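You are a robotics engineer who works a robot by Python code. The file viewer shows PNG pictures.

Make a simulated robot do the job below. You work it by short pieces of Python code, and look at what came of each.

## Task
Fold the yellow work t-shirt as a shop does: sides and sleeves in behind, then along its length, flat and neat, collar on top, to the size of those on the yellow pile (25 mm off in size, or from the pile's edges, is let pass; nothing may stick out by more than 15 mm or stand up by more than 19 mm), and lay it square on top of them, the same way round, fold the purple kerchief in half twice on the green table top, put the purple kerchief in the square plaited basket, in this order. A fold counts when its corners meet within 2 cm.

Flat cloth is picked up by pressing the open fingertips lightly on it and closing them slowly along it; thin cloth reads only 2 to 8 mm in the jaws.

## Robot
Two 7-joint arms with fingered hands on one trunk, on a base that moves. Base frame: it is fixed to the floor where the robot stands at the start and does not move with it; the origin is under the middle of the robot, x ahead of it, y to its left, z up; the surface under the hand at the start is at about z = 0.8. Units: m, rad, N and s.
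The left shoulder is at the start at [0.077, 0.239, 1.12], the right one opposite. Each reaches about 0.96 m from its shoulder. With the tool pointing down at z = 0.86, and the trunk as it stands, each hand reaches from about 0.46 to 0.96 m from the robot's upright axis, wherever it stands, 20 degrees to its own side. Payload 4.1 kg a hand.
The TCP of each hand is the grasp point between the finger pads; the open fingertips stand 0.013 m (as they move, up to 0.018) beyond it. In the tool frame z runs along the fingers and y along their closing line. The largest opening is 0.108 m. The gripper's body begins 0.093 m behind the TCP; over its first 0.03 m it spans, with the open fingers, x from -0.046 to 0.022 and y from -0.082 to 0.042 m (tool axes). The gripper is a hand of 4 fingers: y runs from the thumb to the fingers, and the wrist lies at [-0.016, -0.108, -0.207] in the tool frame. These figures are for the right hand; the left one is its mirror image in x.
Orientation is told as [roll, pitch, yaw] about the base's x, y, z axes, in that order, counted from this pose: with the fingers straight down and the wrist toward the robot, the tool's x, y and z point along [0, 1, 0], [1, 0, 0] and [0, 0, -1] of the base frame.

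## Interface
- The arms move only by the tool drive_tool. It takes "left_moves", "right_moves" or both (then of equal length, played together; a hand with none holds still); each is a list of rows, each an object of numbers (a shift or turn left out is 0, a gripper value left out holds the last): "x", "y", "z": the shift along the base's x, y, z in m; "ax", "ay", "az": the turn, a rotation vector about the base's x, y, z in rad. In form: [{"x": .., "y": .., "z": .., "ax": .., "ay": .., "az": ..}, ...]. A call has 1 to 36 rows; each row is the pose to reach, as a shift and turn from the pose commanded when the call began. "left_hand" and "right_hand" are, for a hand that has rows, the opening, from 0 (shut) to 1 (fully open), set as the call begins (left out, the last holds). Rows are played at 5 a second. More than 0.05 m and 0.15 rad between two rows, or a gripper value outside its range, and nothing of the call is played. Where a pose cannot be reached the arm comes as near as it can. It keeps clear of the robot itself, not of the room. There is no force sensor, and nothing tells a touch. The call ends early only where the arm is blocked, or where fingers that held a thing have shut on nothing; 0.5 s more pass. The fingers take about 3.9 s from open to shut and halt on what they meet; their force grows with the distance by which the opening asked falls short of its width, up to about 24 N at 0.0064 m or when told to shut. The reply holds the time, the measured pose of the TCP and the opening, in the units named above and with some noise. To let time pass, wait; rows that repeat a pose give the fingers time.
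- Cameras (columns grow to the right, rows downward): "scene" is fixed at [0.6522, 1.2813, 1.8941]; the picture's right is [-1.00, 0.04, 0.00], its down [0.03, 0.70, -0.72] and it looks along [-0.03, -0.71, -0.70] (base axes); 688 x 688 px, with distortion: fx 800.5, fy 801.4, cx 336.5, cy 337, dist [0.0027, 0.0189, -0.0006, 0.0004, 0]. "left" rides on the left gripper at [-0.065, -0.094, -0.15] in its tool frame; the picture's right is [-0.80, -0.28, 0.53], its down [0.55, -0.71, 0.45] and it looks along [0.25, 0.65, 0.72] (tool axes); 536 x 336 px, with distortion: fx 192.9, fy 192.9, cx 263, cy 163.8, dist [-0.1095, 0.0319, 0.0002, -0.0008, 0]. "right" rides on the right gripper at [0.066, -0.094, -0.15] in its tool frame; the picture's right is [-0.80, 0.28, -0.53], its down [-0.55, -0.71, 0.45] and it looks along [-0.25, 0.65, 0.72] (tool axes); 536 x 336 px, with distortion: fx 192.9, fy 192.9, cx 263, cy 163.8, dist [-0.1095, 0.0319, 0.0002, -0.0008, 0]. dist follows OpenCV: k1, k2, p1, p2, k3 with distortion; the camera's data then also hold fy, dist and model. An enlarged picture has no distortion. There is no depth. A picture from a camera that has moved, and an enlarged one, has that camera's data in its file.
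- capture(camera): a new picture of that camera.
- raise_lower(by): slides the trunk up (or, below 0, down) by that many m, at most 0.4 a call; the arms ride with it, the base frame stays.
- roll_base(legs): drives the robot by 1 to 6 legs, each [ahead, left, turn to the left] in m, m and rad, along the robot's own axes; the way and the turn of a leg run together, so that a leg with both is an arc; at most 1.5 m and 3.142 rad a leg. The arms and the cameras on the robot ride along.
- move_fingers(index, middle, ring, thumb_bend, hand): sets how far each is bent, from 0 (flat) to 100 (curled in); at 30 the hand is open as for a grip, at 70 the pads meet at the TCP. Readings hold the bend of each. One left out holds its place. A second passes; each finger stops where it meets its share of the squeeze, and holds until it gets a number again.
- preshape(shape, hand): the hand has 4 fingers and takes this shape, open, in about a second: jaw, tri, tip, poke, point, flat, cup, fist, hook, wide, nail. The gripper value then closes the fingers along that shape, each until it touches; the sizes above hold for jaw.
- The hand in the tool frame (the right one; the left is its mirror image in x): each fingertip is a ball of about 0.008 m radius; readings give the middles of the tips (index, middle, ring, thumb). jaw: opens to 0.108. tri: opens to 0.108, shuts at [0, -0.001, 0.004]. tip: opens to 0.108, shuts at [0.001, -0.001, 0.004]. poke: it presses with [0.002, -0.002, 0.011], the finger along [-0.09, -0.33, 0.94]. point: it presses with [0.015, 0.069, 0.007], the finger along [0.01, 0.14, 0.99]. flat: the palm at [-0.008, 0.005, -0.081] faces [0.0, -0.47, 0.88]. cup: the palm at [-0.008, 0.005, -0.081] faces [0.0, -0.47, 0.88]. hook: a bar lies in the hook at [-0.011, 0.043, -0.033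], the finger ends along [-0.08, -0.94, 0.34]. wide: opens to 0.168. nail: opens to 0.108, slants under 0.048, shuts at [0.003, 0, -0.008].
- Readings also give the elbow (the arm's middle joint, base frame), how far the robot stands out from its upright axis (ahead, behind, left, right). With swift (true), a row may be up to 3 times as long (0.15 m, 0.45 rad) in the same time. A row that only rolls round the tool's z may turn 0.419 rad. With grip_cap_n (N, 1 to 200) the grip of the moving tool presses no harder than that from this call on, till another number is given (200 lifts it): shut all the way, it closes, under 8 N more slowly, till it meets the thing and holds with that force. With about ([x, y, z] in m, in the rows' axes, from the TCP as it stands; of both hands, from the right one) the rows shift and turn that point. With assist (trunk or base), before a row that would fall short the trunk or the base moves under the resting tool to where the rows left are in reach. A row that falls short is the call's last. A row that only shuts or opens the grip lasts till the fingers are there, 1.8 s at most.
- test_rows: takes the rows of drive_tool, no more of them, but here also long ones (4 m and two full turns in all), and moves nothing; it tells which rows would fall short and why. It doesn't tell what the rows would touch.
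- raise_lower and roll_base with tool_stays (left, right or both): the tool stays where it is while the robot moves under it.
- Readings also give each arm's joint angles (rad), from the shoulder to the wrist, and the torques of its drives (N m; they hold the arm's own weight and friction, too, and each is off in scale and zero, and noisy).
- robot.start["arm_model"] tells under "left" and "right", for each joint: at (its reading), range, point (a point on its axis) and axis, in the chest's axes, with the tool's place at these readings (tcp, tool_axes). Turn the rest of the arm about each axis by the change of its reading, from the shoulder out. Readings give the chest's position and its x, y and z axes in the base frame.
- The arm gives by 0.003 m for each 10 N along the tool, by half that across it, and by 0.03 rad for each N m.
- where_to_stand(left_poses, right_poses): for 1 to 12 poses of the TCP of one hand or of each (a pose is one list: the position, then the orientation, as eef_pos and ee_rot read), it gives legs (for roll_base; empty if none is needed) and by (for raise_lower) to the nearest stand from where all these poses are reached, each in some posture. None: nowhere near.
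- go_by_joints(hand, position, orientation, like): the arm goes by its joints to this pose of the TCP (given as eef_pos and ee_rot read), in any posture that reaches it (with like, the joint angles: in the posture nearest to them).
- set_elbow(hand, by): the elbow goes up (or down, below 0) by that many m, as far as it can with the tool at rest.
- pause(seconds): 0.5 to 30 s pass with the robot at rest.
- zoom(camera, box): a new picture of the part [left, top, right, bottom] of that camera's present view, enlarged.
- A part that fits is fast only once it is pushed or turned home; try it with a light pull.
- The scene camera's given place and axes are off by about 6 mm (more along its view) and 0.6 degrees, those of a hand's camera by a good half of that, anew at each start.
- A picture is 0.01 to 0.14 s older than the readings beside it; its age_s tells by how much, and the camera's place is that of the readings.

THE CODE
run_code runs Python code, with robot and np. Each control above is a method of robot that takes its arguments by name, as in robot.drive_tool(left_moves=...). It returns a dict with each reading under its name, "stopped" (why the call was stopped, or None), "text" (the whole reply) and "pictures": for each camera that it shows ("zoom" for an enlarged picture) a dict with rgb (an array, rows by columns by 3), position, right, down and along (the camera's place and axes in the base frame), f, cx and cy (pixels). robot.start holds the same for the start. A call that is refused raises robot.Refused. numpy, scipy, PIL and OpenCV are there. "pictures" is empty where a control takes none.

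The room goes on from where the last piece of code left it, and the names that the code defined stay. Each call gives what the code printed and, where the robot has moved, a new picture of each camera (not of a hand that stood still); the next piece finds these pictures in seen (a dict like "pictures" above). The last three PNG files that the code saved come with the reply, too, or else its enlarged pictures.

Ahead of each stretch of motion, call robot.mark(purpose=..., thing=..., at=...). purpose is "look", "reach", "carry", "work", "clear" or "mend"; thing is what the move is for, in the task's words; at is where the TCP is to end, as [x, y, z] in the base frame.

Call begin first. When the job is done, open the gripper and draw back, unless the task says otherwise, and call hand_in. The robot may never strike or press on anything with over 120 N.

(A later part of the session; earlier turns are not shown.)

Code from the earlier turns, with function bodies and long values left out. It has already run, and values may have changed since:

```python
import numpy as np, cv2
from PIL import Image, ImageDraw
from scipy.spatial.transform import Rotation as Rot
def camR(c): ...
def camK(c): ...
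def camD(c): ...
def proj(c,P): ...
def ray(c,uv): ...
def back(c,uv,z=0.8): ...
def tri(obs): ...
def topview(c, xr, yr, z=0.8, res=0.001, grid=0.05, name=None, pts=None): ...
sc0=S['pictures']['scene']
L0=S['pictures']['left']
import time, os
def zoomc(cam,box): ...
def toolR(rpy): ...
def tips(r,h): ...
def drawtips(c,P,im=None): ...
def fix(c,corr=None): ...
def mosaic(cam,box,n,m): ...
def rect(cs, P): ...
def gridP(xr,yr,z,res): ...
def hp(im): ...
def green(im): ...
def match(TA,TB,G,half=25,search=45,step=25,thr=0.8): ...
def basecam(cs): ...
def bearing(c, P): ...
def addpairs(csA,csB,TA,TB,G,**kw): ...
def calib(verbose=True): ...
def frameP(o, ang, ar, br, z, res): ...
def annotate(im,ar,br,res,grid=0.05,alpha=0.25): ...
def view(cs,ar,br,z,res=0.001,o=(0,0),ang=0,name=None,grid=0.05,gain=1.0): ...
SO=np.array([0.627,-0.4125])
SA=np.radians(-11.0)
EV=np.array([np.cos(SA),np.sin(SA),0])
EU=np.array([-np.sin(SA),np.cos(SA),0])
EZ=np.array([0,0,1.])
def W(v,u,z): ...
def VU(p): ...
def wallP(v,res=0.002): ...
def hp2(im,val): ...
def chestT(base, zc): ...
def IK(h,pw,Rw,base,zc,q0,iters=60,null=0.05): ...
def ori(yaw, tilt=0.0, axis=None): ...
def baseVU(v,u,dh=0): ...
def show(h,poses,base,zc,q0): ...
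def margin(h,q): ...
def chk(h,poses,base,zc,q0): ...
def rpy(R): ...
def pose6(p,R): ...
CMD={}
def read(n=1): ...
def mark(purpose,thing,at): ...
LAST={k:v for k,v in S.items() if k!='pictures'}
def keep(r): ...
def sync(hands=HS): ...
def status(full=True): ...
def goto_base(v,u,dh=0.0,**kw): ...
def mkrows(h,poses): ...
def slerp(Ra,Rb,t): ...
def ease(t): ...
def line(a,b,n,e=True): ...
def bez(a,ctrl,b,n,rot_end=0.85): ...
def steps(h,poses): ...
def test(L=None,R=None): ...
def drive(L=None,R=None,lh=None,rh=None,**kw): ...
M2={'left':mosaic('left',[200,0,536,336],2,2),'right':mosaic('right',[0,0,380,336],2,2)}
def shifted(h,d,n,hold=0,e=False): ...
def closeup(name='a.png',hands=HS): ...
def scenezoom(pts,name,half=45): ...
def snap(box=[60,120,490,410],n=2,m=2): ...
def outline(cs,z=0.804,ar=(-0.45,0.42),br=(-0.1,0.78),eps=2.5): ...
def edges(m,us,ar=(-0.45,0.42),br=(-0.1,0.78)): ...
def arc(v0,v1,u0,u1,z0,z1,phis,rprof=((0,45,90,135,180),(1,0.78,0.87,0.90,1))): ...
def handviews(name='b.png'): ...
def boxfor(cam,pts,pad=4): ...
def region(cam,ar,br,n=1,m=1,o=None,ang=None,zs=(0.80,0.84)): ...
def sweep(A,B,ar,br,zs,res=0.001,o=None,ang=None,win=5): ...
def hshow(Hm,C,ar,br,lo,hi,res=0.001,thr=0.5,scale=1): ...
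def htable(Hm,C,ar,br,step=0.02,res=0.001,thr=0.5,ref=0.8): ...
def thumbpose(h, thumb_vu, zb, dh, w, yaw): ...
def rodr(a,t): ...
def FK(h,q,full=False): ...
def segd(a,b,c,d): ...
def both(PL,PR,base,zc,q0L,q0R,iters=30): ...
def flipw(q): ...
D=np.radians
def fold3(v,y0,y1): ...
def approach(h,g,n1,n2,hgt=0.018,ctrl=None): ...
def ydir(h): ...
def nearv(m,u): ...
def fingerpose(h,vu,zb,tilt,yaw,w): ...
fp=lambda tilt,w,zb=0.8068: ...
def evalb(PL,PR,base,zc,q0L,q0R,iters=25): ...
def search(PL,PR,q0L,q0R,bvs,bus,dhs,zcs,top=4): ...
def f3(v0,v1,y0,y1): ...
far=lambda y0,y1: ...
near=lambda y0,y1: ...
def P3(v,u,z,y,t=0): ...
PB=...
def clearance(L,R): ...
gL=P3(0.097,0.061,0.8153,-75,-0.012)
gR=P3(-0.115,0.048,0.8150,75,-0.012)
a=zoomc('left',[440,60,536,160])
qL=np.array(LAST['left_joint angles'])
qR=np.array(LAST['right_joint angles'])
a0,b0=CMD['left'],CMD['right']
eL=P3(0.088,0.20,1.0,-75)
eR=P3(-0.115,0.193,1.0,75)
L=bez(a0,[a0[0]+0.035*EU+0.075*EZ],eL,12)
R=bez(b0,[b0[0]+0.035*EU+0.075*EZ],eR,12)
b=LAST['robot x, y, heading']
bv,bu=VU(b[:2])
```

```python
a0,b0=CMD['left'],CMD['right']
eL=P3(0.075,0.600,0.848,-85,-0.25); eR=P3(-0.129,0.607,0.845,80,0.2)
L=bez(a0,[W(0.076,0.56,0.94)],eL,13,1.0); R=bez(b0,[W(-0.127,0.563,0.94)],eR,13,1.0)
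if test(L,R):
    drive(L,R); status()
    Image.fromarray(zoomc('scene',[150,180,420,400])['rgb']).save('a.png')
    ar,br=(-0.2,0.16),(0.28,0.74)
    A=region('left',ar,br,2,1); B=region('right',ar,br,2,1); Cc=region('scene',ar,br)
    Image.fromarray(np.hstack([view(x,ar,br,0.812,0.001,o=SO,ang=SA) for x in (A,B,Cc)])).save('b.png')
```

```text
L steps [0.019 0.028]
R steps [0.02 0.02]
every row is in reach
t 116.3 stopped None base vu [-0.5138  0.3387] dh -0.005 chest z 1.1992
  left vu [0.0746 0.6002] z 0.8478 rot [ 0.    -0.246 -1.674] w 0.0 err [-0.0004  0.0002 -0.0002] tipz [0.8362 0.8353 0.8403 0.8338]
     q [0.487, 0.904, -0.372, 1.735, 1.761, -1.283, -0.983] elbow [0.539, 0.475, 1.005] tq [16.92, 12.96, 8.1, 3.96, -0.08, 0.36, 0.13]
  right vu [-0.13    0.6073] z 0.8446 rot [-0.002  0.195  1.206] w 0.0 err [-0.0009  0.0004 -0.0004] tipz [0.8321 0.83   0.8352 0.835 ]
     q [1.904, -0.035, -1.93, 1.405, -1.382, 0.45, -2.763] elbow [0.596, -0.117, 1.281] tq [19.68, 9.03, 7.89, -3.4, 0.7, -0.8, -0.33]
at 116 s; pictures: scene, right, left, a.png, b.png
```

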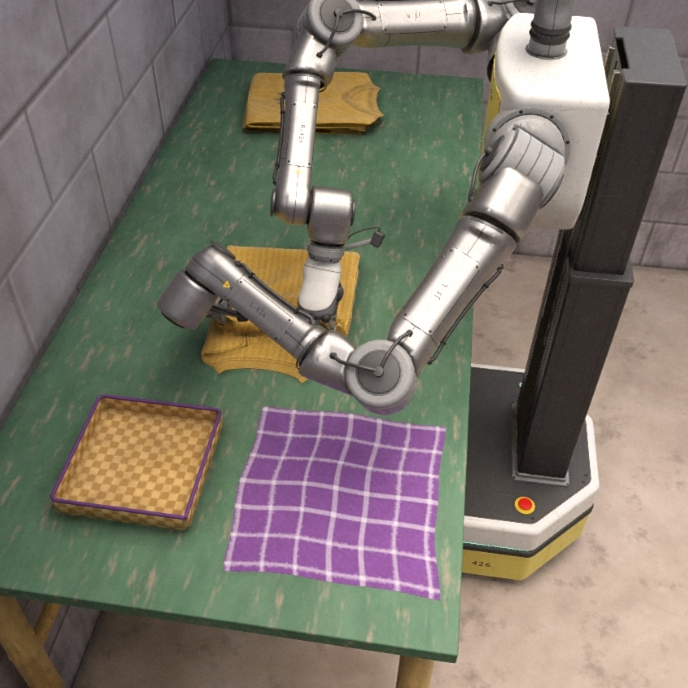

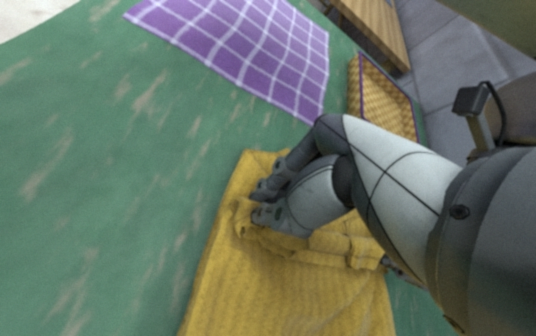

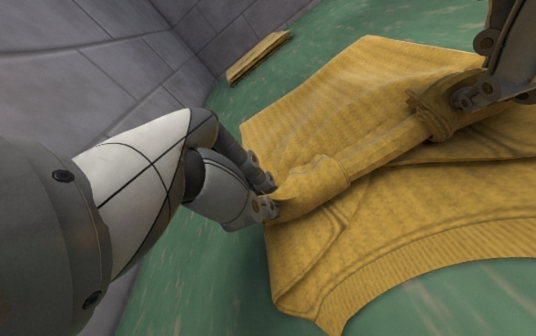

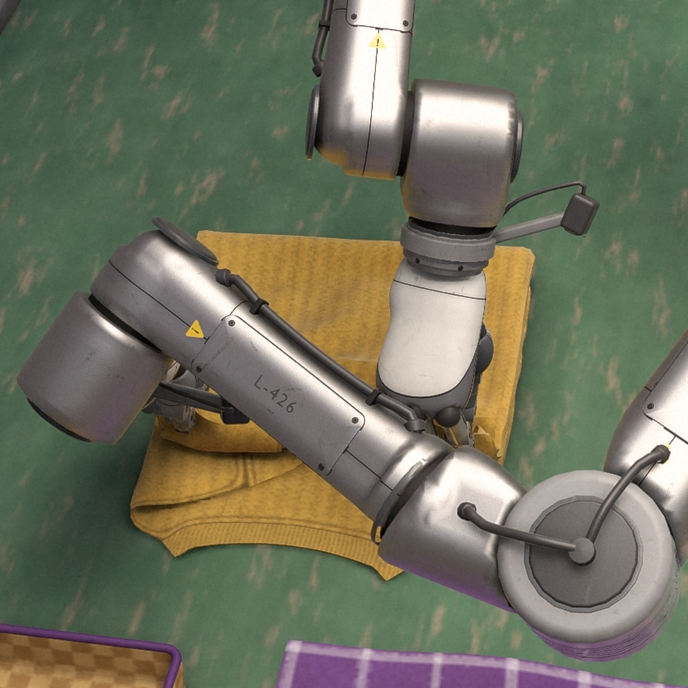

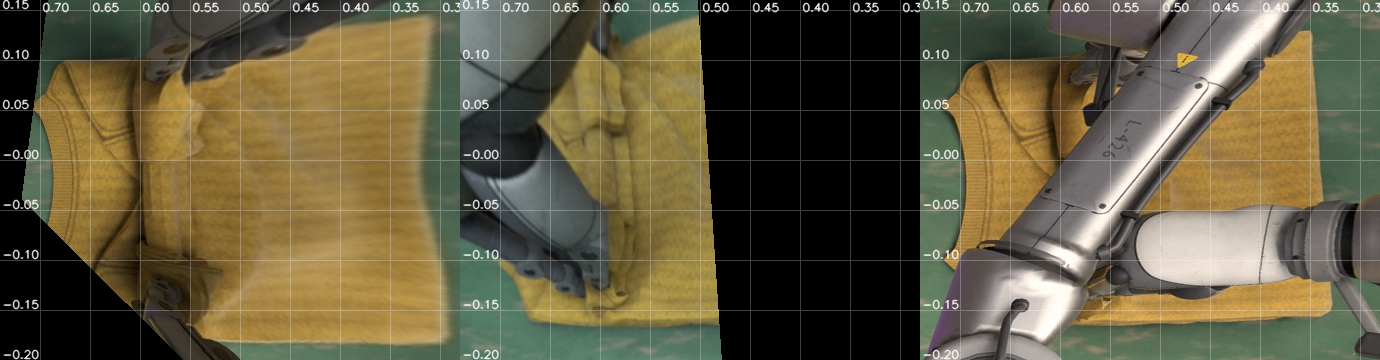

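```python
qL=np.array(LAST['left_joint angles']); qR=np.array(LAST['right_joint angles'])
qRs=np.array([1.5,1.0,-1.4,1.4,-1.6,1.1,-2.5]); qLs=np.array([1.5,0.5,-1.2,1.6,1.2,-1.5,1.5])
t0=time.time()
for wn,qr in (('flipped',qRs),('normal',flipw(qRs))):
    for yl,yr in ((88,88),(75,88),(75,75)):
        print('grasp',wn,yl,yr); search([P3(-0.135,0.385,0.86,yl),P3(-0.135,0.385,0.818,yl),P3(-0.135,0.37,1.0,yl)],[P3(0.10,0.39,0.86,yr),P3(0.10,0.39,0.818,yr),P3(0.1,0.38,1.0,yr)],qLs,qr,(-0.47,-0.52,-0.58),(-0.15,-0.08,0.0,0.08,0.16),(50,60,70,80),(1.2,),top=3)
    print('lay',wn); search([PB(0.36,-0.58,1.22),PB(0.55,-0.585,1.05),PB(0.78,-0.59,0.865,0.3)],[PB(0.355,-0.81,1.22),PB(0.545,-0.815,1.05),PB(0.775,-0.82,0.865,0.3)],qLs,qr,(-0.5,-0.55,-0.6),(-0.25,-0.2,-0.15,-0.1,0),(-10,0,10,20),(1.2,),top=4)
print(time.time()-t0)
# table legs, from the near-left one (seen by scene and left cameras) and symmetry
c=fix(dict(sc0,cam='scene')); lc=[x for x in M2['left']]; 
for cc in M2['left']:
    pass
foot=back(fix(dict(seen['left'],cam='left')),[(263,163)],0.0)
d=ray(c,[(414,675)])[0]
for z in (0.45,0.5,0.55,0.6,0.65): print(z,VU(c['position']+d*(z-c['position'][2])/d[2]))
cz=dict(M2['left'][0]); cz.update(f=192.9,fy=192.9,cx=263.0,cy=163.8,dist=L0['dist']); print('foot',VU(back(fix(cz),[(264,327)],0.0)))
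```

```text
grasp flipped 88 88
grasp flipped 75 88
grasp flipped 75 75
   0.41 -0.47 -0.08 70 1.2 0.23 0.41 [ 1.72  0.29 -1.54  1.93  1.05 -1.59  2.13] [ 1.43  1.52 -1.55  1.74 -1.71  0.75 -2.58]
   0.39 -0.47 -0.15 80 1.2 0.23 0.4 [ 1.66  0.13 -1.45  1.63  0.96 -1.51  1.82] [ 1.33  1.62 -1.49  1.65 -1.67  0.75 -2.61]
   0.37 -0.47 -0.08 80 1.2 0.23 0.39 [ 1.75  0.1  -1.5   1.78  1.03 -1.55  2.01] [ 1.19  1.8  -1.39  1.84 -1.69  0.72 -2.59]
lay flipped
   0.21 -0.55 -0.15 10 1.2 0.23 0.34 [ 1.53  0.15 -1.63  1.02  1.34 -1.09  1.28] [ 1.26  1.02 -1.49  1.07 -1.55  0.94 -2.8 ]
   0.18 -0.5 -0.1 0 1.2 0.23 0.31 [ 1.54  0.41 -1.71  1.46  1.24 -1.13  1.66] [ 1.32  0.93 -1.53  1.11 -1.55  0.93 -2.83]
   0.10 -0.5 -0.1 10 1.2 0.23 0.3 [ 1.58  0.14 -1.68  1.22  1.31 -1.11  1.5 ] [ 1.29  1.2  -1.62  1.29 -1.52  0.84 -2.75]
   0.10 -0.5 -0.15 0 1.2 0.23 0.31 [ 1.51  0.53 -1.7   1.56  1.21 -1.12  1.64] [ 1.32  0.85 -1.47  1.12 -1.64  0.98 -2.72]
grasp normal 88 88
   0.41 -0.52 -0.15 70 1.2 0.24 0.41 [ 1.72  0.16 -1.52  1.54  1.11 -1.6   2.07] [ 1.11  1.35 -1.14  1.74  1.36 -0.85  0.41]
   0.40 -0.47 -0.15 70 1.2 0.24 0.43 [ 1.72  0.29 -1.55  1.75  1.11 -1.61  2.15] [ 1.13  1.35 -1.17  1.87  1.24 -0.87  0.6 ]
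   0.39 -0.52 -0.08 70 1.2 0.24 0.41 [ 1.82  0.12 -1.57  1.67  1.21 -1.61  2.25] [ 1.06  1.54 -1.17  1.94  1.35 -0.77  0.47]
grasp normal 75 88
   0.46 -0.52 -0.15 70 1.2 0.24 0.42 [ 1.63  0.22 -1.46  1.61  0.97 -1.55  1.86] [ 1.11  1.35 -1.14  1.74  1.36 -0.85  0.41]
   0.44 -0.47 -0.15 70 1.2 0.24 0.44 [ 1.62  0.34 -1.48  1.81  0.97 -1.57  1.93] [ 1.13  1.35 -1.17  1.87  1.24 -0.87  0.6 ]
   0.44 -0.58 -0.15 60 1.2 0.24 0.43 [ 1.6   0.29 -1.45  1.55  0.98 -1.57  1.88] [ 1.2   1.03 -1.06  1.38  1.44 -0.96  0.11]
grasp normal 75 75
   0.46 -0.52 -0.15 70 1.2 0.23 0.42 [ 1.63  0.22 -1.46  1.61  0.97 -1.55  1.86] [ 1.12  1.35 -1.18  1.8   1.15 -0.92  0.78]
   0.44 -0.47 -0.15 70 1.2 0.23 0.44 [ 1.62  0.34 -1.48  1.81  0.97 -1.57  1.93] [ 1.13  1.33 -1.19  1.91  1.06 -0.98  0.93]
   0.44 -0.58 -0.15 60 1.2 0.23 0.43 [ 1.6   0.29 -1.45  1.55  0.98 -1.57  1.88] [ 1.22  1.05 -1.15  1.46  1.26 -0.95  0.48]
lay normal
   0.17 -0.55 0 -10 1.2 0.23 0.38 [ 1.52  0.35 -1.69  1.18  1.33 -1.14  1.59] [ 1.31  0.57 -1.33  0.83  1.45 -1.04  0.2 ]
   0.07 -0.55 0 0 1.2 0.23 0.38 [ 1.55  0.02 -1.64  0.81  1.39 -1.14  1.36] [ 1.25  0.92 -1.43  1.17  1.48 -0.96  0.39]
12.97895622253418
0.45 [-0.3572  1.0577]
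0.5 [-0.3553  1.0788]
0.55 [-0.3534  1.1   ]
0.6 [-0.3514  1.1211]
0.65 [-0.3495  1.1423]
foot [[-0.356   1.1238]]
at 116 s; pictures: none, as the robot has not moved
```

```python
def PB(x,y,z,yaw=-2,t=0): return (np.array([x,y,z]),ori(D(yaw),t,np.array([0.035,1.,0])/np.hypot(0.035,1)))
for yl,yr in ((80,75),(80,70)):
    print('grasp',yl,yr); search([P3(-0.135,0.385,0.86,yl),P3(-0.135,0.385,0.818,yl),P3(-0.135,0.37,1.0,yl)],[P3(0.10,0.39,0.86,yr),P3(0.10,0.39,0.818,yr),P3(0.1,0.38,1.0,yr)],qLs,qRs,(-0.51,-0.54,-0.57),(-0.1,-0.05,0.0,0.05,0.1),(55,65,75,85),(1.2,),top=5)
print('lay'); search([PB(0.38,-0.58,1.22,-14),PB(0.55,-0.585,1.05,-14),PB(0.78,-0.59,0.865,-14,0.3)],[PB(0.375,-0.81,1.22,-20),PB(0.545,-0.815,1.05,-20),PB(0.775,-0.82,0.865,-20,0.3)],qLs,qRs,(-0.5,-0.54,-0.58),(-0.15,-0.1,-0.05,0,0.05),(-20,-10,0,10),(1.2,),top=6)
b=np.array(LAST['robot x, y, heading'])
for z in (0.25,0.3):
    P=back(c,[(514,473),(567,478),(522,405)],z); print(z,(P[:,:2]-b[:2])@np.array([[np.cos(b[2]),-np.sin(b[2])],[np.sin(b[2]),np.cos(b[2])]]))
Image.fromarray(zoomc('scene',[440,220,688,600])['rgb']).save('a.png')
```

```text
grasp 80 75
   0.25 -0.51 -0.05 65 1.2 0.23 0.41 [ 1.8   0.25 -1.58  1.88  1.17 -1.61  2.29] [ 1.43  1.47 -1.56  1.65 -1.6   0.71 -2.75]
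   0.25 -0.51 0.0 65 1.2 0.23 0.38 [ 1.88  0.18 -1.6   1.92  1.24 -1.61  2.41] [ 1.4   1.6  -1.56  1.78 -1.61  0.69 -2.76]
   0.24 -0.51 -0.05 75 1.2 0.23 0.39 [ 1.83  0.06 -1.53  1.72  1.14 -1.58  2.17] [ 1.26  1.75 -1.47  1.76 -1.59  0.67 -2.76]
   0.24 -0.51 -0.1 75 1.2 0.23 0.4 [ 1.75  0.09 -1.51  1.64  1.08 -1.57  2.04] [ 1.3   1.62 -1.48  1.63 -1.59  0.71 -2.76]
   0.22 -0.51 -0.1 65 1.2 0.23 0.43 [ 1.72  0.3  -1.55  1.81  1.1  -1.61  2.16] [ 1.42  1.35 -1.51  1.51 -1.59  0.75 -2.78]
grasp 80 70
   0.39 -0.51 -0.05 65 1.2 0.23 0.41 [ 1.8   0.25 -1.58  1.88  1.17 -1.61  2.29] [ 1.45  1.47 -1.57  1.67 -1.69  0.75 -2.59]
   0.38 -0.51 -0.1 65 1.2 0.23 0.43 [ 1.72  0.3  -1.55  1.81  1.1  -1.61  2.16] [ 1.47  1.34 -1.57  1.53 -1.66  0.76 -2.62]
   0.36 -0.51 0.0 65 1.2 0.23 0.38 [ 1.88  0.18 -1.6   1.92  1.24 -1.61  2.41] [ 1.39  1.59 -1.52  1.8  -1.71  0.74 -2.59]
   0.36 -0.51 -0.1 75 1.2 0.23 0.4 [ 1.75  0.09 -1.51  1.64  1.08 -1.57  2.04] [ 1.33  1.62 -1.49  1.65 -1.68  0.75 -2.6 ]
   0.33 -0.51 0.05 65 1.2 0.23 0.35 [ 1.96  0.11 -1.59  1.95  1.32 -1.6   2.52] [ 1.29  1.72 -1.45  1.91 -1.7   0.72 -2.62]
lay
   0.37 -0.54 -0.05 0 1.2 0.23 0.36 [ 1.51  0.26 -1.63  1.16  1.32 -1.03  1.3 ] [ 1.31  0.86 -1.47  0.9  -1.69  1.04 -2.63]
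   0.36 -0.54 -0.1 0 1.2 0.23 0.36 [ 1.49  0.39 -1.64  1.3   1.28 -1.02  1.31] [ 1.34  0.8  -1.47  0.93 -1.74  1.07 -2.53]
   0.36 -0.5 -0.05 -10 1.2 0.23 0.34 [ 1.48  0.59 -1.69  1.59  1.18 -1.06  1.61] [ 1.38  0.67 -1.49  0.9  -1.72  1.05 -2.61]
   0.33 -0.58 -0.15 10 1.2 0.23 0.38 [ 1.5   0.07 -1.54  0.78  1.43 -1.02  0.87] [ 1.28  0.91 -1.43  0.93 -1.75  1.09 -2.48]
   0.31 -0.5 -0.05 0 1.2 0.23 0.33 [ 1.53  0.33 -1.67  1.38  1.25 -1.04  1.46] [ 1.33  0.96 -1.52  1.12 -1.72  1.02 -2.49]
   0.28 -0.5 0 -10 1.2 0.23 0.36 [ 1.51  0.47 -1.69  1.47  1.22 -1.06  1.6 ] [ 1.36  0.73 -1.48  0.85 -1.67  1.02 -2.73]
0.25 [[-0.0566  0.0967]
 [-0.1861  0.091 ]
 [-0.0779 -0.1307]]
0.3 [[-0.0486  0.1343]
 [-0.1741  0.1288]
 [-0.0693 -0.0862]]
at 116 s; pictures: a.png
```

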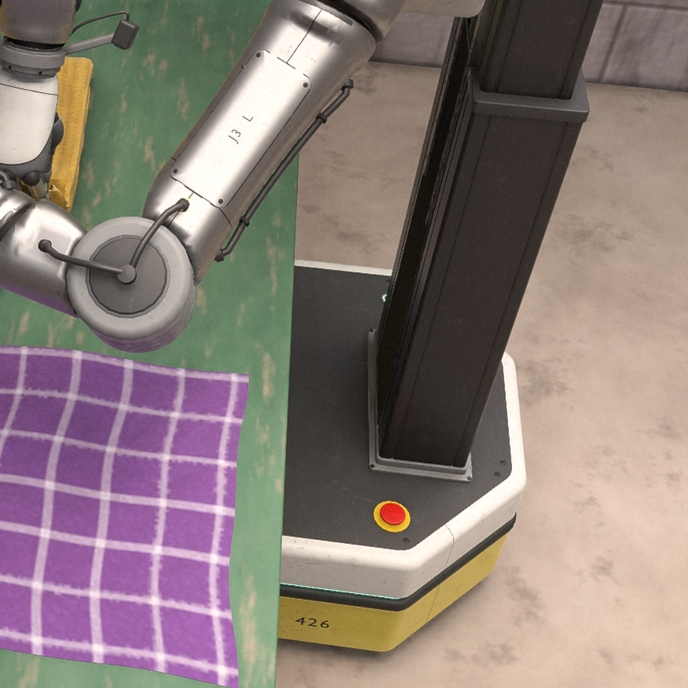

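```python
def rel(pose,b_from,b_to):
    # the pose that, riding with the base from b_from to b_to, becomes pose
    d=b_from[2]-b_to[2]; Rz=Rot.from_euler('z',d).as_matrix()
    return (np.r_[b_from[:2],0]+Rz@(pose[0]-np.r_[b_to[:2],0]),Rz@pose[1])
bnow=np.array(LAST['robot x, y, heading']); bG=np.array(baseVU(-0.51,-0.05,D(65)))
tL=rel(P3(-0.135,0.375,0.915,80),bnow,bG); tR=rel(P3(0.10,0.38,0.915,70),bnow,bG); print(VU(tL[0]),VU(tR[0]))
a0,b0=CMD['left'],CMD['right']
uL=(a0[0]+0.05*EZ+0.022*EU,ori(SA+D(-82))); uR=(b0[0]+0.05*EZ+0.022*EU,ori(SA+D(75)))
L1=[(a0[0]+0.05*EZ*t**1.6+0.022*EU*t,slerp(a0[1],uL[1],t)) for t in np.arange(1,7)/6]; R1=[(b0[0]+0.05*EZ*t**1.6+0.022*EU*t,slerp(b0[1],uR[1],t)) for t in np.arange(1,7)/6]
L2=bez(uL,[uL[0]+0.06*EZ,W(0.08,0.45,0.95)],tL,24,1.0); R2=bez(uR,[W(-0.11,0.55,0.97),W(-0.02,0.1,0.95)],tR,24,1.0)
L=L1+L2;R=R1+R2
clearance(L,R)
ok=test(L,R)
```

```text
[0.0291 0.1757] [ 0.1319 -0.0357]
clearance [0.19 0.19 0.19 0.19 0.19 0.19 0.19 0.19 0.18 0.18 0.17 0.17 0.16 0.16 0.16 0.17 0.17 0.18 0.19 0.2  0.21 0.22 0.23 0.23 0.24 0.24 0.24 0.24 0.23 0.23]
L steps [0.031 0.084]
R steps [0.046 0.061]
every row is in reach
at 116 s; pictures: scene
```

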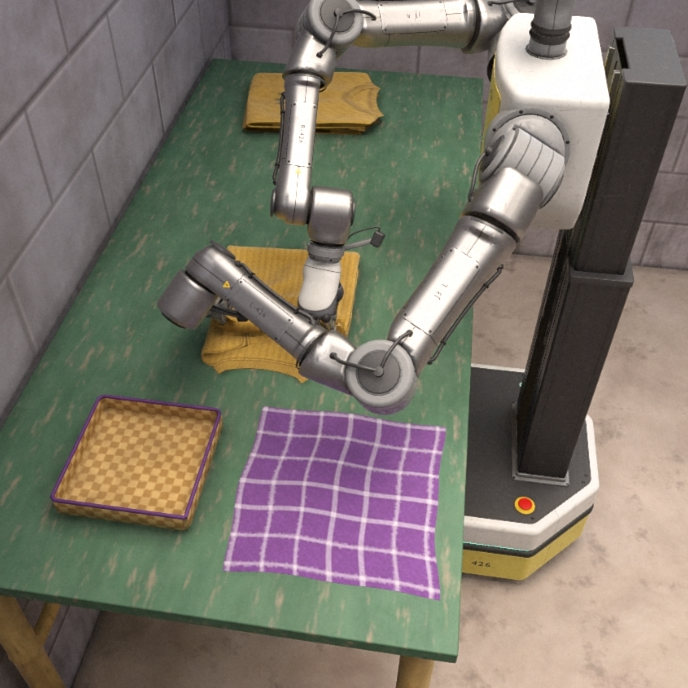

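```python
mark('clear','yellow work t-shirt',uL[0])
drive(L1,R1,0.42,0.42); status(False)
Image.fromarray(zoomc('scene',[170,210,400,400])['rgb']).save('a.png')
a=zoomc('left',[220,60,536,336]); b=zoomc('right',[150,130,420,336]); im=Image.fromarray(np.hstack([a['rgb'][:330],b['rgb'][:330]])); im.resize((im.width*5//4,im.height*5//4),Image.LANCZOS).save('b.png')
```

```text
t 118.6 stopped None base vu [-0.5138  0.3388] dh -0.005 chest z 1.1996
  left vu [0.0746 0.6215] z 0.8984 rot [-0.002  0.002 -1.62 ] w 0.0465 err [-0.0005 -0.0004  0.0004] tipz [0.8864 0.886  0.8907 0.8878]
  right vu [-0.1301  0.6287] z 0.8947 rot [0.002 0.    1.119] w 0.0462 err [-0.0011 -0.0001 -0.0003] tipz [0.8826 0.8832 0.8866 0.8835]
at 119 s; pictures: scene, right, left, a.png, b.png
```

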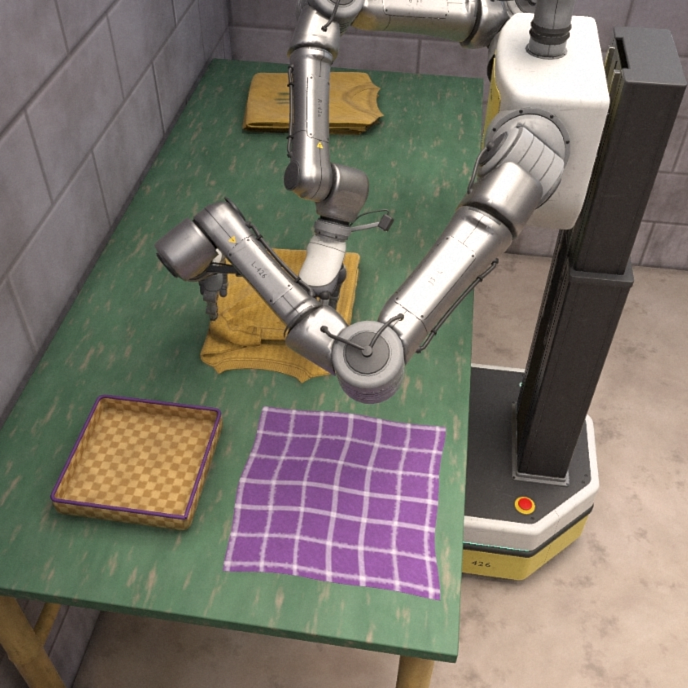

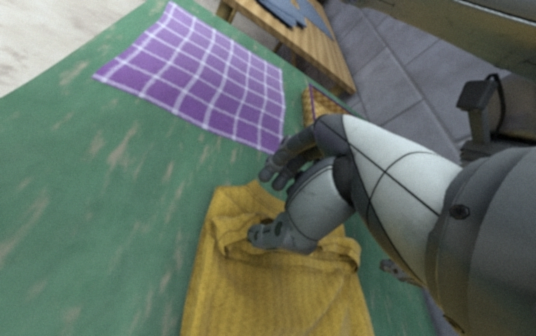

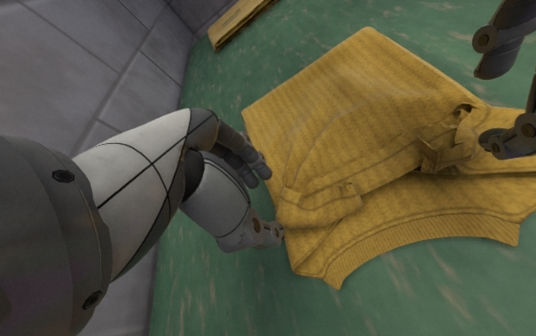

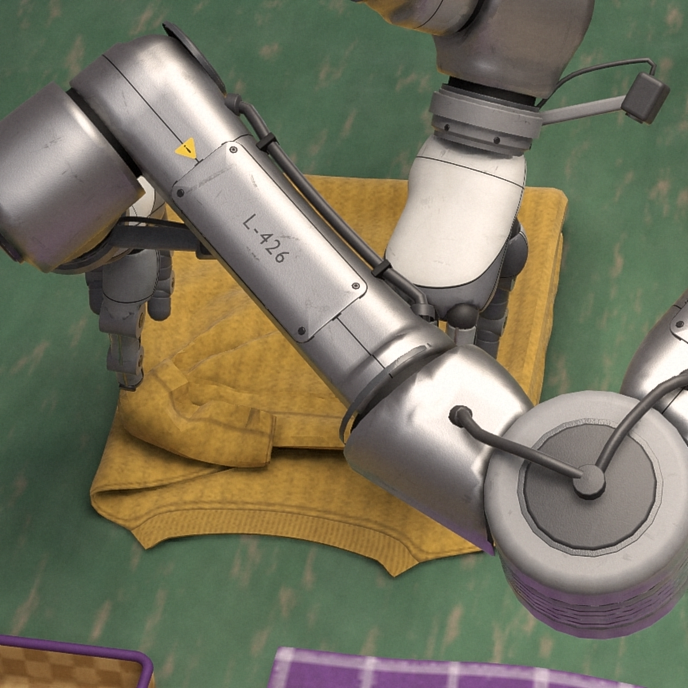

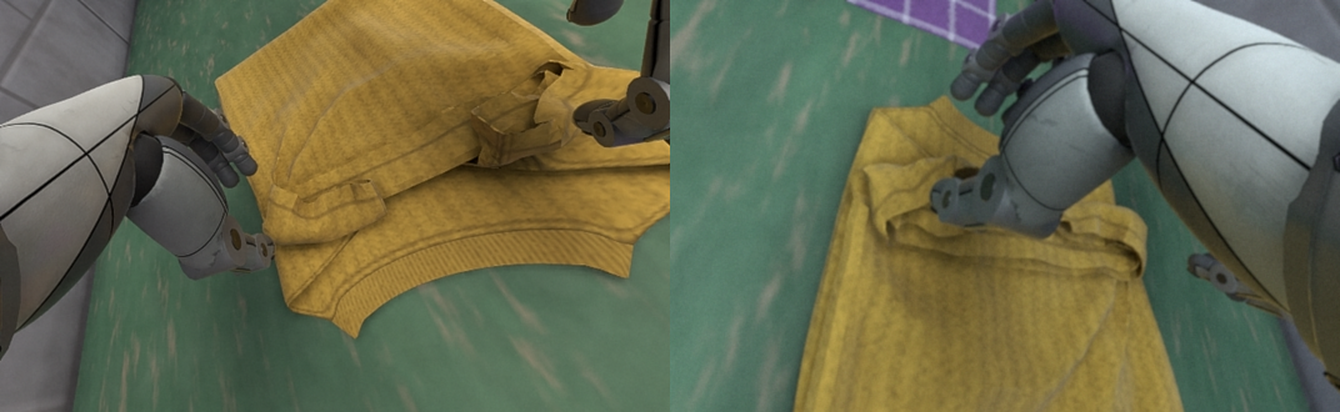

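```python
ar,br=(-0.18,0.13),(0.46,0.70)
A=region('left',ar,br,2,2,zs=(0.81,0.85)); B=region('right',ar,br,2,2,zs=(0.81,0.85)); Cc=region('scene',ar,br)
Hm,C=sweep(A,B,ar,br,np.arange(0.800,0.87,0.001),win=4); htable(Hm,C,ar,br,step=0.015,thr=0.55)
Image.fromarray(np.hstack([view(x,ar,br,0.835,0.00055,o=SO,ang=SA,grid=0.02) for x in (A,B,Cc)])).save('a.png')
```

```text
692  678  662  648  632  617  602  587  572  557  542  528  512  497  482  467
  122   67   45   45   22   22    6   16   15   47   56   45    5   20   16    .    .
  108   40   36   13   25   28   18   41   30   29   12   64   14    .    .    .    .
   92   63   13   13   16   14   44   41   28   29   30   43   28   33   13    .    .
   78   55   51   50   29   45   46   42   67   10   44   44   45   45    .    .    .
   62   56   66   63   29   42   48   54    .   28   15   15   27    .    .    .    .
   48   30    .   69    .   37   14   31   35   14   16   16   14    .    .    .    .
   32   43    .   15    0   39   58   30   32   34   22   21   11    7    .    .    .
   18   21    .    .    1    2   60   30   30   22   34   21   19    .    .    .    .
    3    .    .    .    6    6    6   54    5   22   22   44   16    .    .    .    .
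  -13   48   48    .   27   27   29   50   53   33    7   54   54   17    .    .    .
  -27    .   46    .   56   23   32   33   32   32   33    8    4    3    .    .    .
  -43    6   43    .    2   49   61   36    2    .   33   34    1   33    .    .    .
  -57    5    6    6   48   66   45   63   59   55   55   52   33    .    .    .    .
  -73    6    6    7   46   45   51   32    2   33   55   51   62    .    .    .    .
  -88    7    7   41   28   23    .    .   56   66   39   40   18    .    .    .    .
 -103    6    6   58   59   57    .   15    .   66   66   59   16    .    .    .    .
 -118   33    6   58    .   57    2   35   55   19   57   58   13    .    .    .    .
 -132    .    7   17   15    .   55   46   28   28   30   28   35    .    .    .    .
 -148    .    .    .    4   34   40   39   31   31   31   32   26    .    .    .    .
 -162    .    .    .   16   30    .   40   29   29   20   21   21    .    .    .    .
at 119 s; pictures: a.png
```

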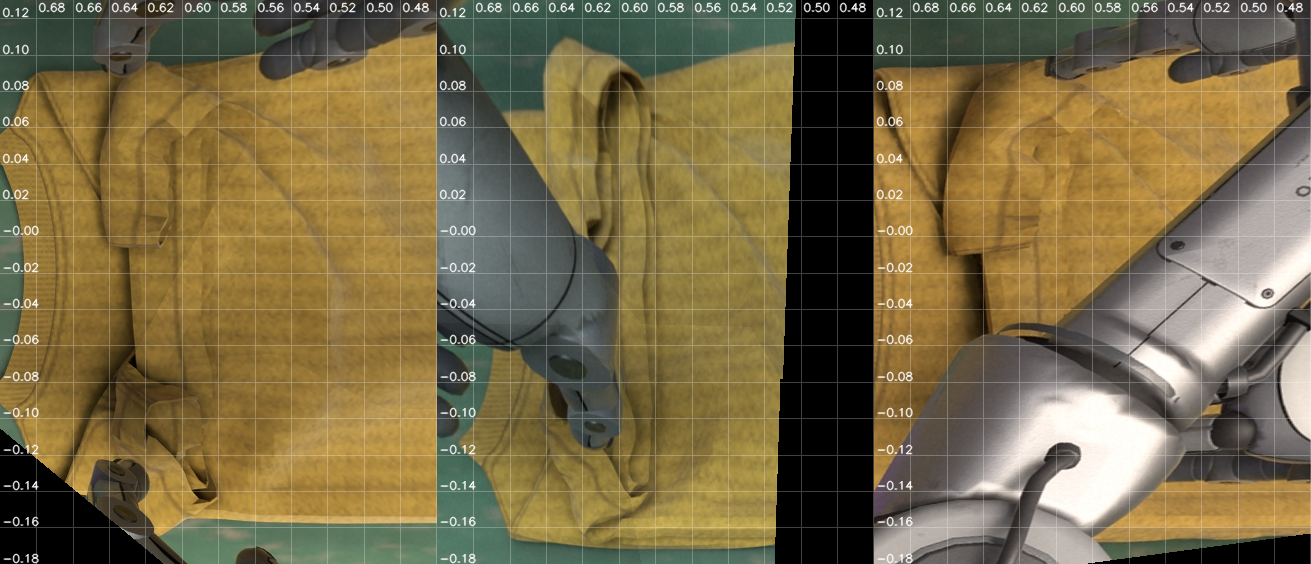

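```python
def thumbpose2(h,vu,zb,tilt,yaw,w):
    ax=np.array([-np.sin(yaw),np.cos(yaw),0]); R=ori(yaw,tilt,ax)
    return (W(vu[0],vu[1],zb+0.008)-R@np.array([0,-w/2-0.008,0.003]),R)
sL=fingerpose('left',(0.045,0.535),0.8115,0.06,SA+D(-86),0.013)
sR=thumbpose2('right',(-0.112,0.533),0.8105,-0.13,SA+D(76),0.013)
L=approach('left',sL,6,4,hgt=0.03,ctrl=[sL[0]+0.075*EZ]); R=approach('right',sR,6,4,hgt=0.03,ctrl=[sR[0]+0.075*EZ])
clearance(L,R)
if test(L,R):
    mark('work','yellow work t-shirt',sL[0])
    drive(L,R,0.12,0.12); status(); print(VU(tips(LAST,'left')),VU(tips(LAST,'right')),LAST['left_bend'],LAST['right_bend'])
    a=zoomc('left',[220,100,536,336]); b=zoomc('right',[190,110,420,300]); im=Image.fromarray(np.hstack([a['rgb'][:330],b['rgb'][:330]])); im.resize((im.width*5//4,im.height*5//4),Image.LANCZOS).save('b.png')
```

```text
clearance [0.19 0.17 0.16 0.15 0.15 0.15 0.15 0.15 0.15 0.15]
L steps [0.022 0.019]
R steps [0.023 0.028]
every row is in reach
t 121.1 stopped None base vu [-0.5138  0.3387] dh -0.005 chest z 1.1997
  left vu [0.0434 0.5482] z 0.8248 rot [-0.002  0.059 -1.691] w 0.0129 err [-0.0008 -0.0009  0.0004] tipz [0.8119 0.8117 0.8158 0.8147]
     q [0.565, 0.88, -0.614, 1.953, 1.412, -1.304, -0.637] elbow [0.56, 0.456, 1.007] tq [16.53, 10.2, 7.95, 3.19, -0.4, 0.42, 0.1]
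  right vu [-0.1104  0.5451] z 0.8237 rot [ 0.002 -0.129  1.131] w 0.0141 err [-0.0021 -0.0011  0.0003] tipz [0.8133 0.8132 0.8174 0.8108]
     q [1.609, 0.246, -1.761, 1.782, -2.461, 0.524, -2.014] elbow [0.616, -0.252, 1.215] tq [19.92, 3.67, 8.54, -0.49, 0.3, -0.53, -0.34]
[[0.0357 0.5343]
 [0.0545 0.5355]
 [0.0724 0.5359]
 [0.0414 0.5633]] [[-0.1155  0.5618]
 [-0.0973  0.556 ]
 [-0.0809  0.5535]
 [-0.1141  0.5315]] [66.0, 65.0, 66.0, 66.0] [65.0, 65.0, 65.0, 65.0]
at 121 s; pictures: scene, right, left, b.png
```

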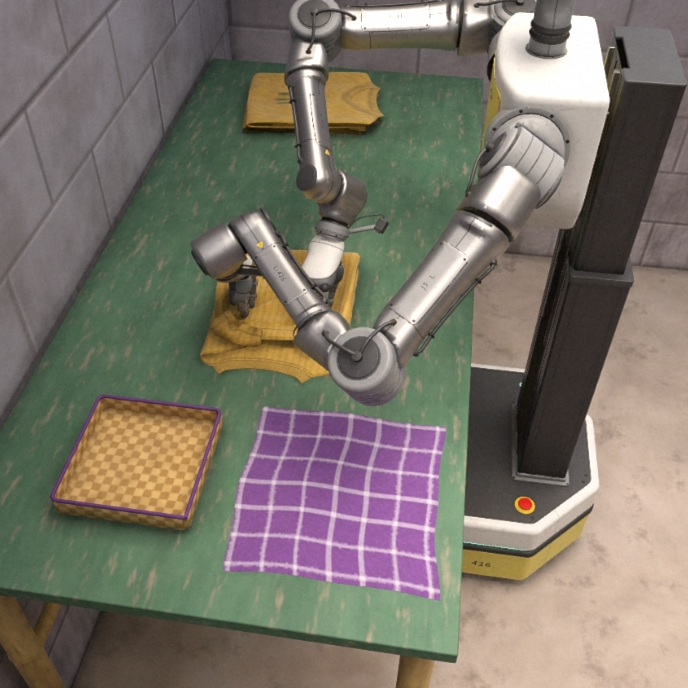

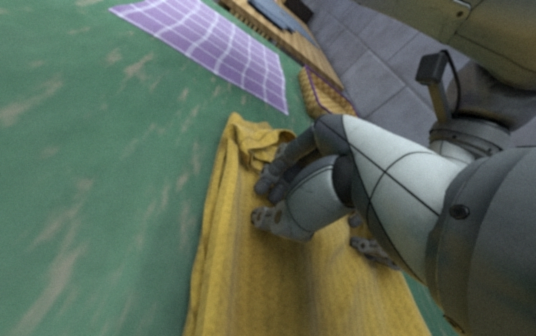

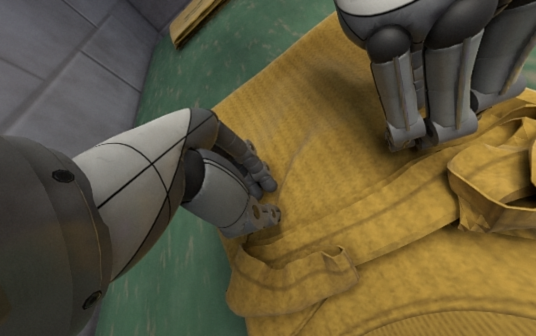

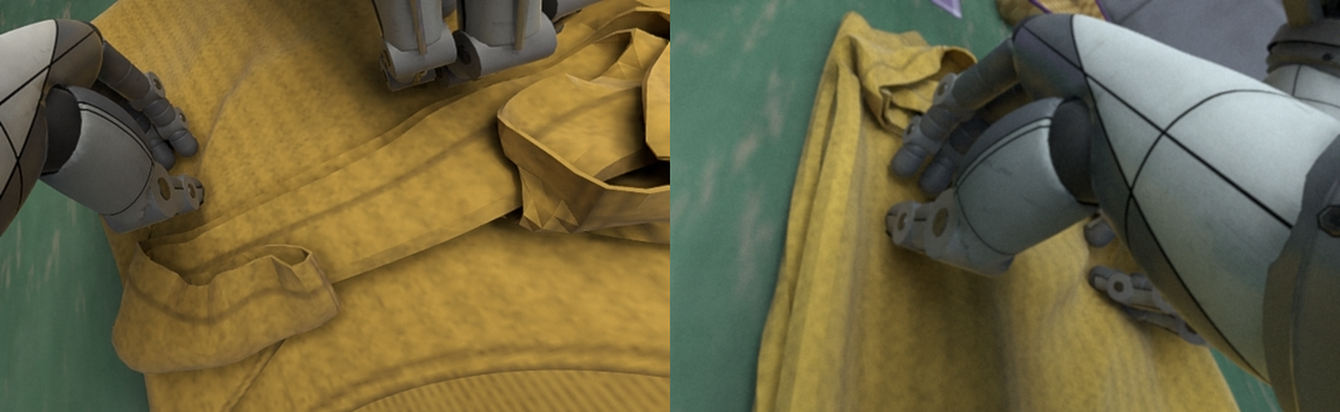

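```python
drive(shifted('left',-0.0028*EZ,2),shifted('right',-0.0032*EZ,2)); status(False)
keep(robot.move_fingers(thumb_bend=12,hand='left')); print(LAST['left_fingertips'],LAST['left_bend'])
keep(robot.move_fingers(index=15,middle=15,ring=15,hand='right')); print(LAST['right_fingertips'],LAST['right_bend'])
status(False); print(VU(tips(LAST,'left')),VU(tips(LAST,'right')))
a=zoomc('left',[200,100,536,336]); b=zoomc('right',[170,70,420,300]); im=Image.fromarray(np.hstack([a['rgb'][:330],b['rgb'][:330]])); im.resize((im.width*5//4,im.height*5//4),Image.LANCZOS).save('b.png')
Image.fromarray(zoomc('scene',[180,230,380,400])['rgb']).save('a.png')
```

```text
t 122.0 stopped None base vu [-0.5138  0.3387] dh -0.005 chest z 1.1998
  left vu [0.0435 0.5479] z 0.8231 rot [-0.002  0.058 -1.691] w 0.012 err [-0.0008 -0.0012  0.0015] tipz [0.8111 0.81   0.8141 0.813 ]
  right vu [-0.11    0.5456] z 0.8216 rot [ 0.002 -0.129  1.131] w 0.0147 err [-0.0016 -0.0007  0.0014] tipz [0.8112 0.8111 0.8153 0.8087]
[[-0.0077, 0.0122, 0.0047], [0.0102, 0.0137, 0.0043], [0.028, 0.0143, 0.0001], [0.0089, -0.0744, -0.0036]] [65.0, 65.0, 66.0, 4.0]
[[0.0085, 0.0622, 0.0028], [-0.0119, 0.0604, 0.0078], [-0.0304, 0.0629, 0.0007], [0.0004, -0.0157, 0.0031]] [31.0, 30.0, 29.0, 44.0]
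t 124.6 stopped None base vu [-0.5138  0.3388] dh -0.005 chest z 1.1997
  left vu [0.0433 0.5479] z 0.8232 rot [-0.002  0.056 -1.693] w 0.0759 err [-0.0009 -0.0011  0.0016] tipz [0.8098 0.8101 0.8142 0.8229]
  right vu [-0.1101  0.5458] z 0.8219 rot [ 0.002 -0.129  1.131] w 0.0627 err [-0.0016 -0.0005  0.0017] tipz [0.8191 0.8139 0.8212 0.8088]
[[0.0365 0.5355]
 [0.0544 0.5352]
 [0.0723 0.5357]
 [0.0471 0.6225]] [[-0.1031  0.6081]
 [-0.0836  0.602 ]
 [-0.0653  0.5989]
 [-0.1142  0.5312]]
at 125 s; pictures: scene, right, left, b.png, a.png
```

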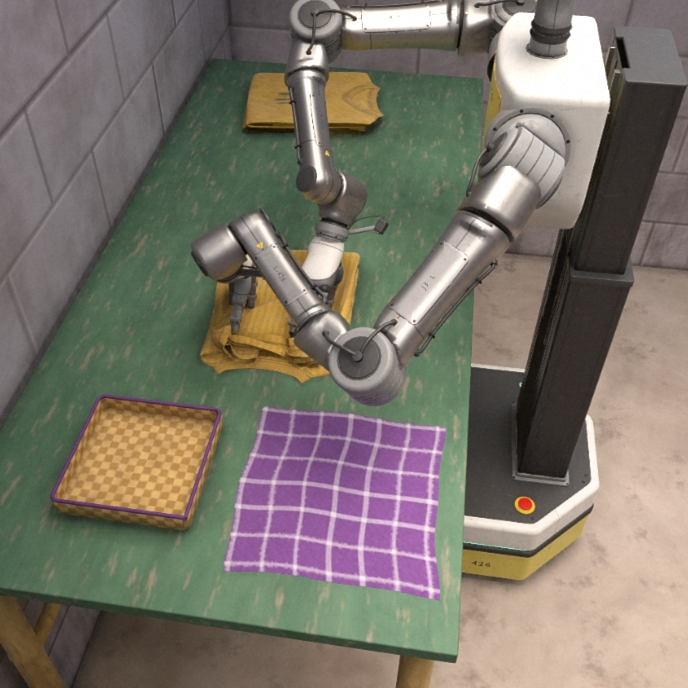

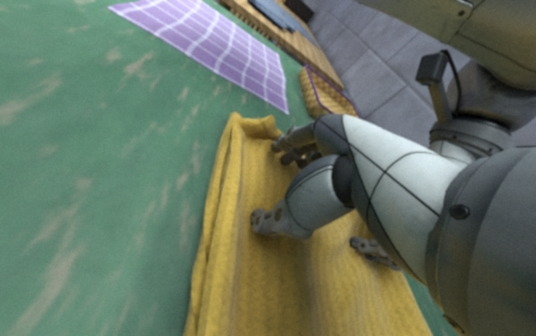

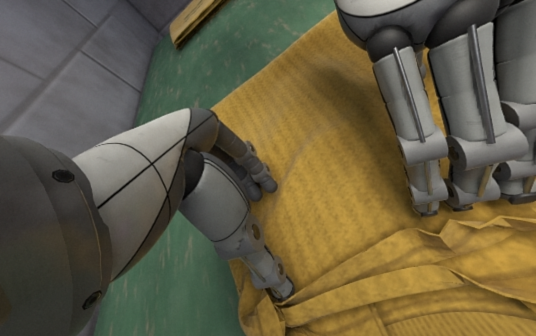

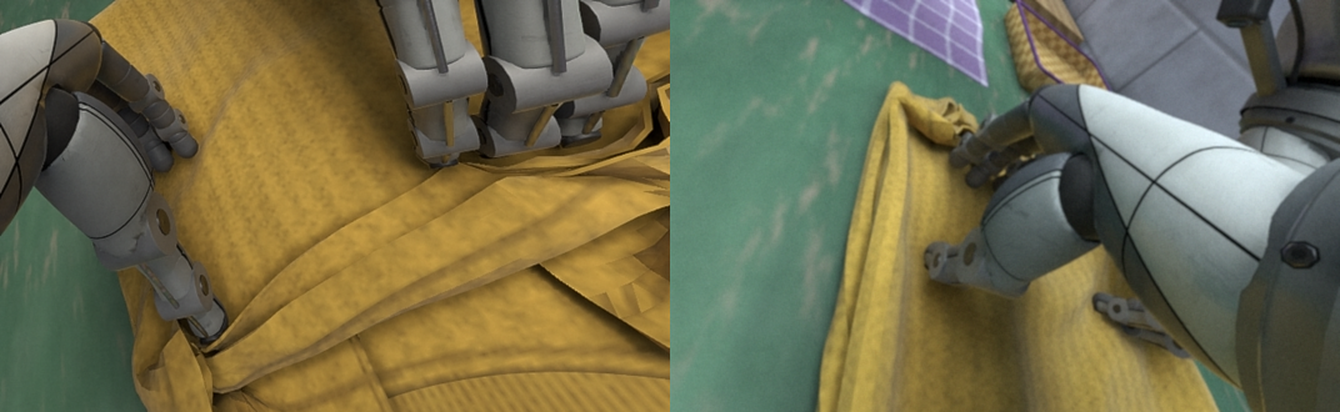

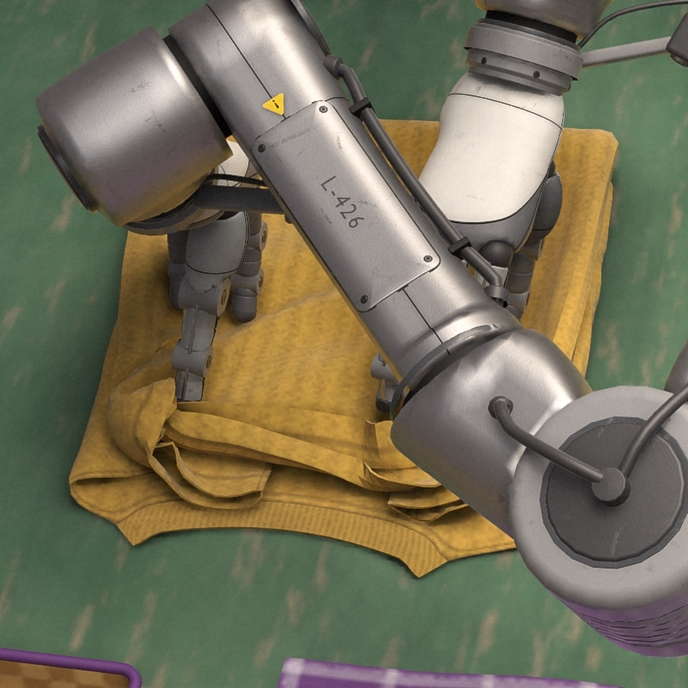

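```python
def about(pose,tip_tool,dtilt,shift):
    p,R=pose; y=R[:,1].copy(); y[2]=0; y/=np.linalg.norm(y); ax=np.cross(EZ,y)
    R2=Rot.from_rotvec(ax*dtilt).as_matrix()@R; t=np.array(tip_tool)
    return (p+R@t-R2@t+shift,R2)
tl=LAST['left_fingertips'][3]; tr=np.mean(LAST['right_fingertips'][:2],0)
n=10; tt=np.arange(1,n+1)/n
L=[about(CMD['left'],tl,-0.30*min(1,(i+1)/3),max(0,(i-1)/8)*(0.060*EU+0.018*EV+0.006*EZ)+0.002*EZ) for i in range(n)]
R=[about(CMD['right'],tr,0.33*min(1,(i+1)/3),max(0,(i-1)/8)*(0.075*EU-0.018*EV+0.008*EZ)+0.003*EZ) for i in range(n)]
if test(L,R):
    mark('work','yellow work t-shirt',L[-1][0])
    drive(L,R); status(); print(VU(tips(LAST,'left')),VU(tips(LAST,'right')))
    a=zoomc('left',[200,100,536,336]); b=zoomc('right',[150,100,420,336]); im=Image.fromarray(np.hstack([a['rgb'][:330],b['rgb'][:330]])); im.resize((im.width*5//4,im.height*5//4),Image.LANCZOS).save('b.png')
    Image.fromarray(zoomc('scene',[180,230,380,400])['rgb']).save('a.png')
```

```text
L steps [0.012 0.1  ]
R steps [0.013 0.11 ]
every row is in reach
t 128.6 stopped None base vu [-0.5138  0.3388] dh -0.003 chest z 1.1995
  left vu [0.0615 0.6094] z 0.8521 rot [-0.002 -0.239 -1.693] w 0.0771 err [-0.0005 -0.0006  0.0003] tipz [0.8427 0.8443 0.8473 0.831 ]
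     q [0.468, 0.944, -0.37, 1.768, 1.794, -1.285, -0.993] elbow [0.533, 0.487, 1.013] tq [16.55, 13.78, 8.59, 3.96, 0.0, 0.56, 0.11]
  right vu [-0.1265  0.6239] z 0.8508 rot [-0.002  0.202  1.135] w 0.0891 err [-0.0004  0.0001 -0.0004] tipz [0.8326 0.8273 0.8348 0.843 ]
     q [1.871, -0.054, -1.859, 1.353, -1.449, 0.548, -2.681] elbow [0.597, -0.114, 1.269] tq [19.35, 7.88, 8.7, -3.27, 0.74, -0.65, -0.34]
[[0.0535 0.5934]
 [0.0729 0.5942]
 [0.0904 0.5975]
 [0.0647 0.6853]] [[-0.1177  0.707 ]
 [-0.0939  0.7072]
 [-0.0763  0.7003]
 [-0.13    0.6033]]
at 129 s; pictures: scene, right, left, b.png, a.png
```

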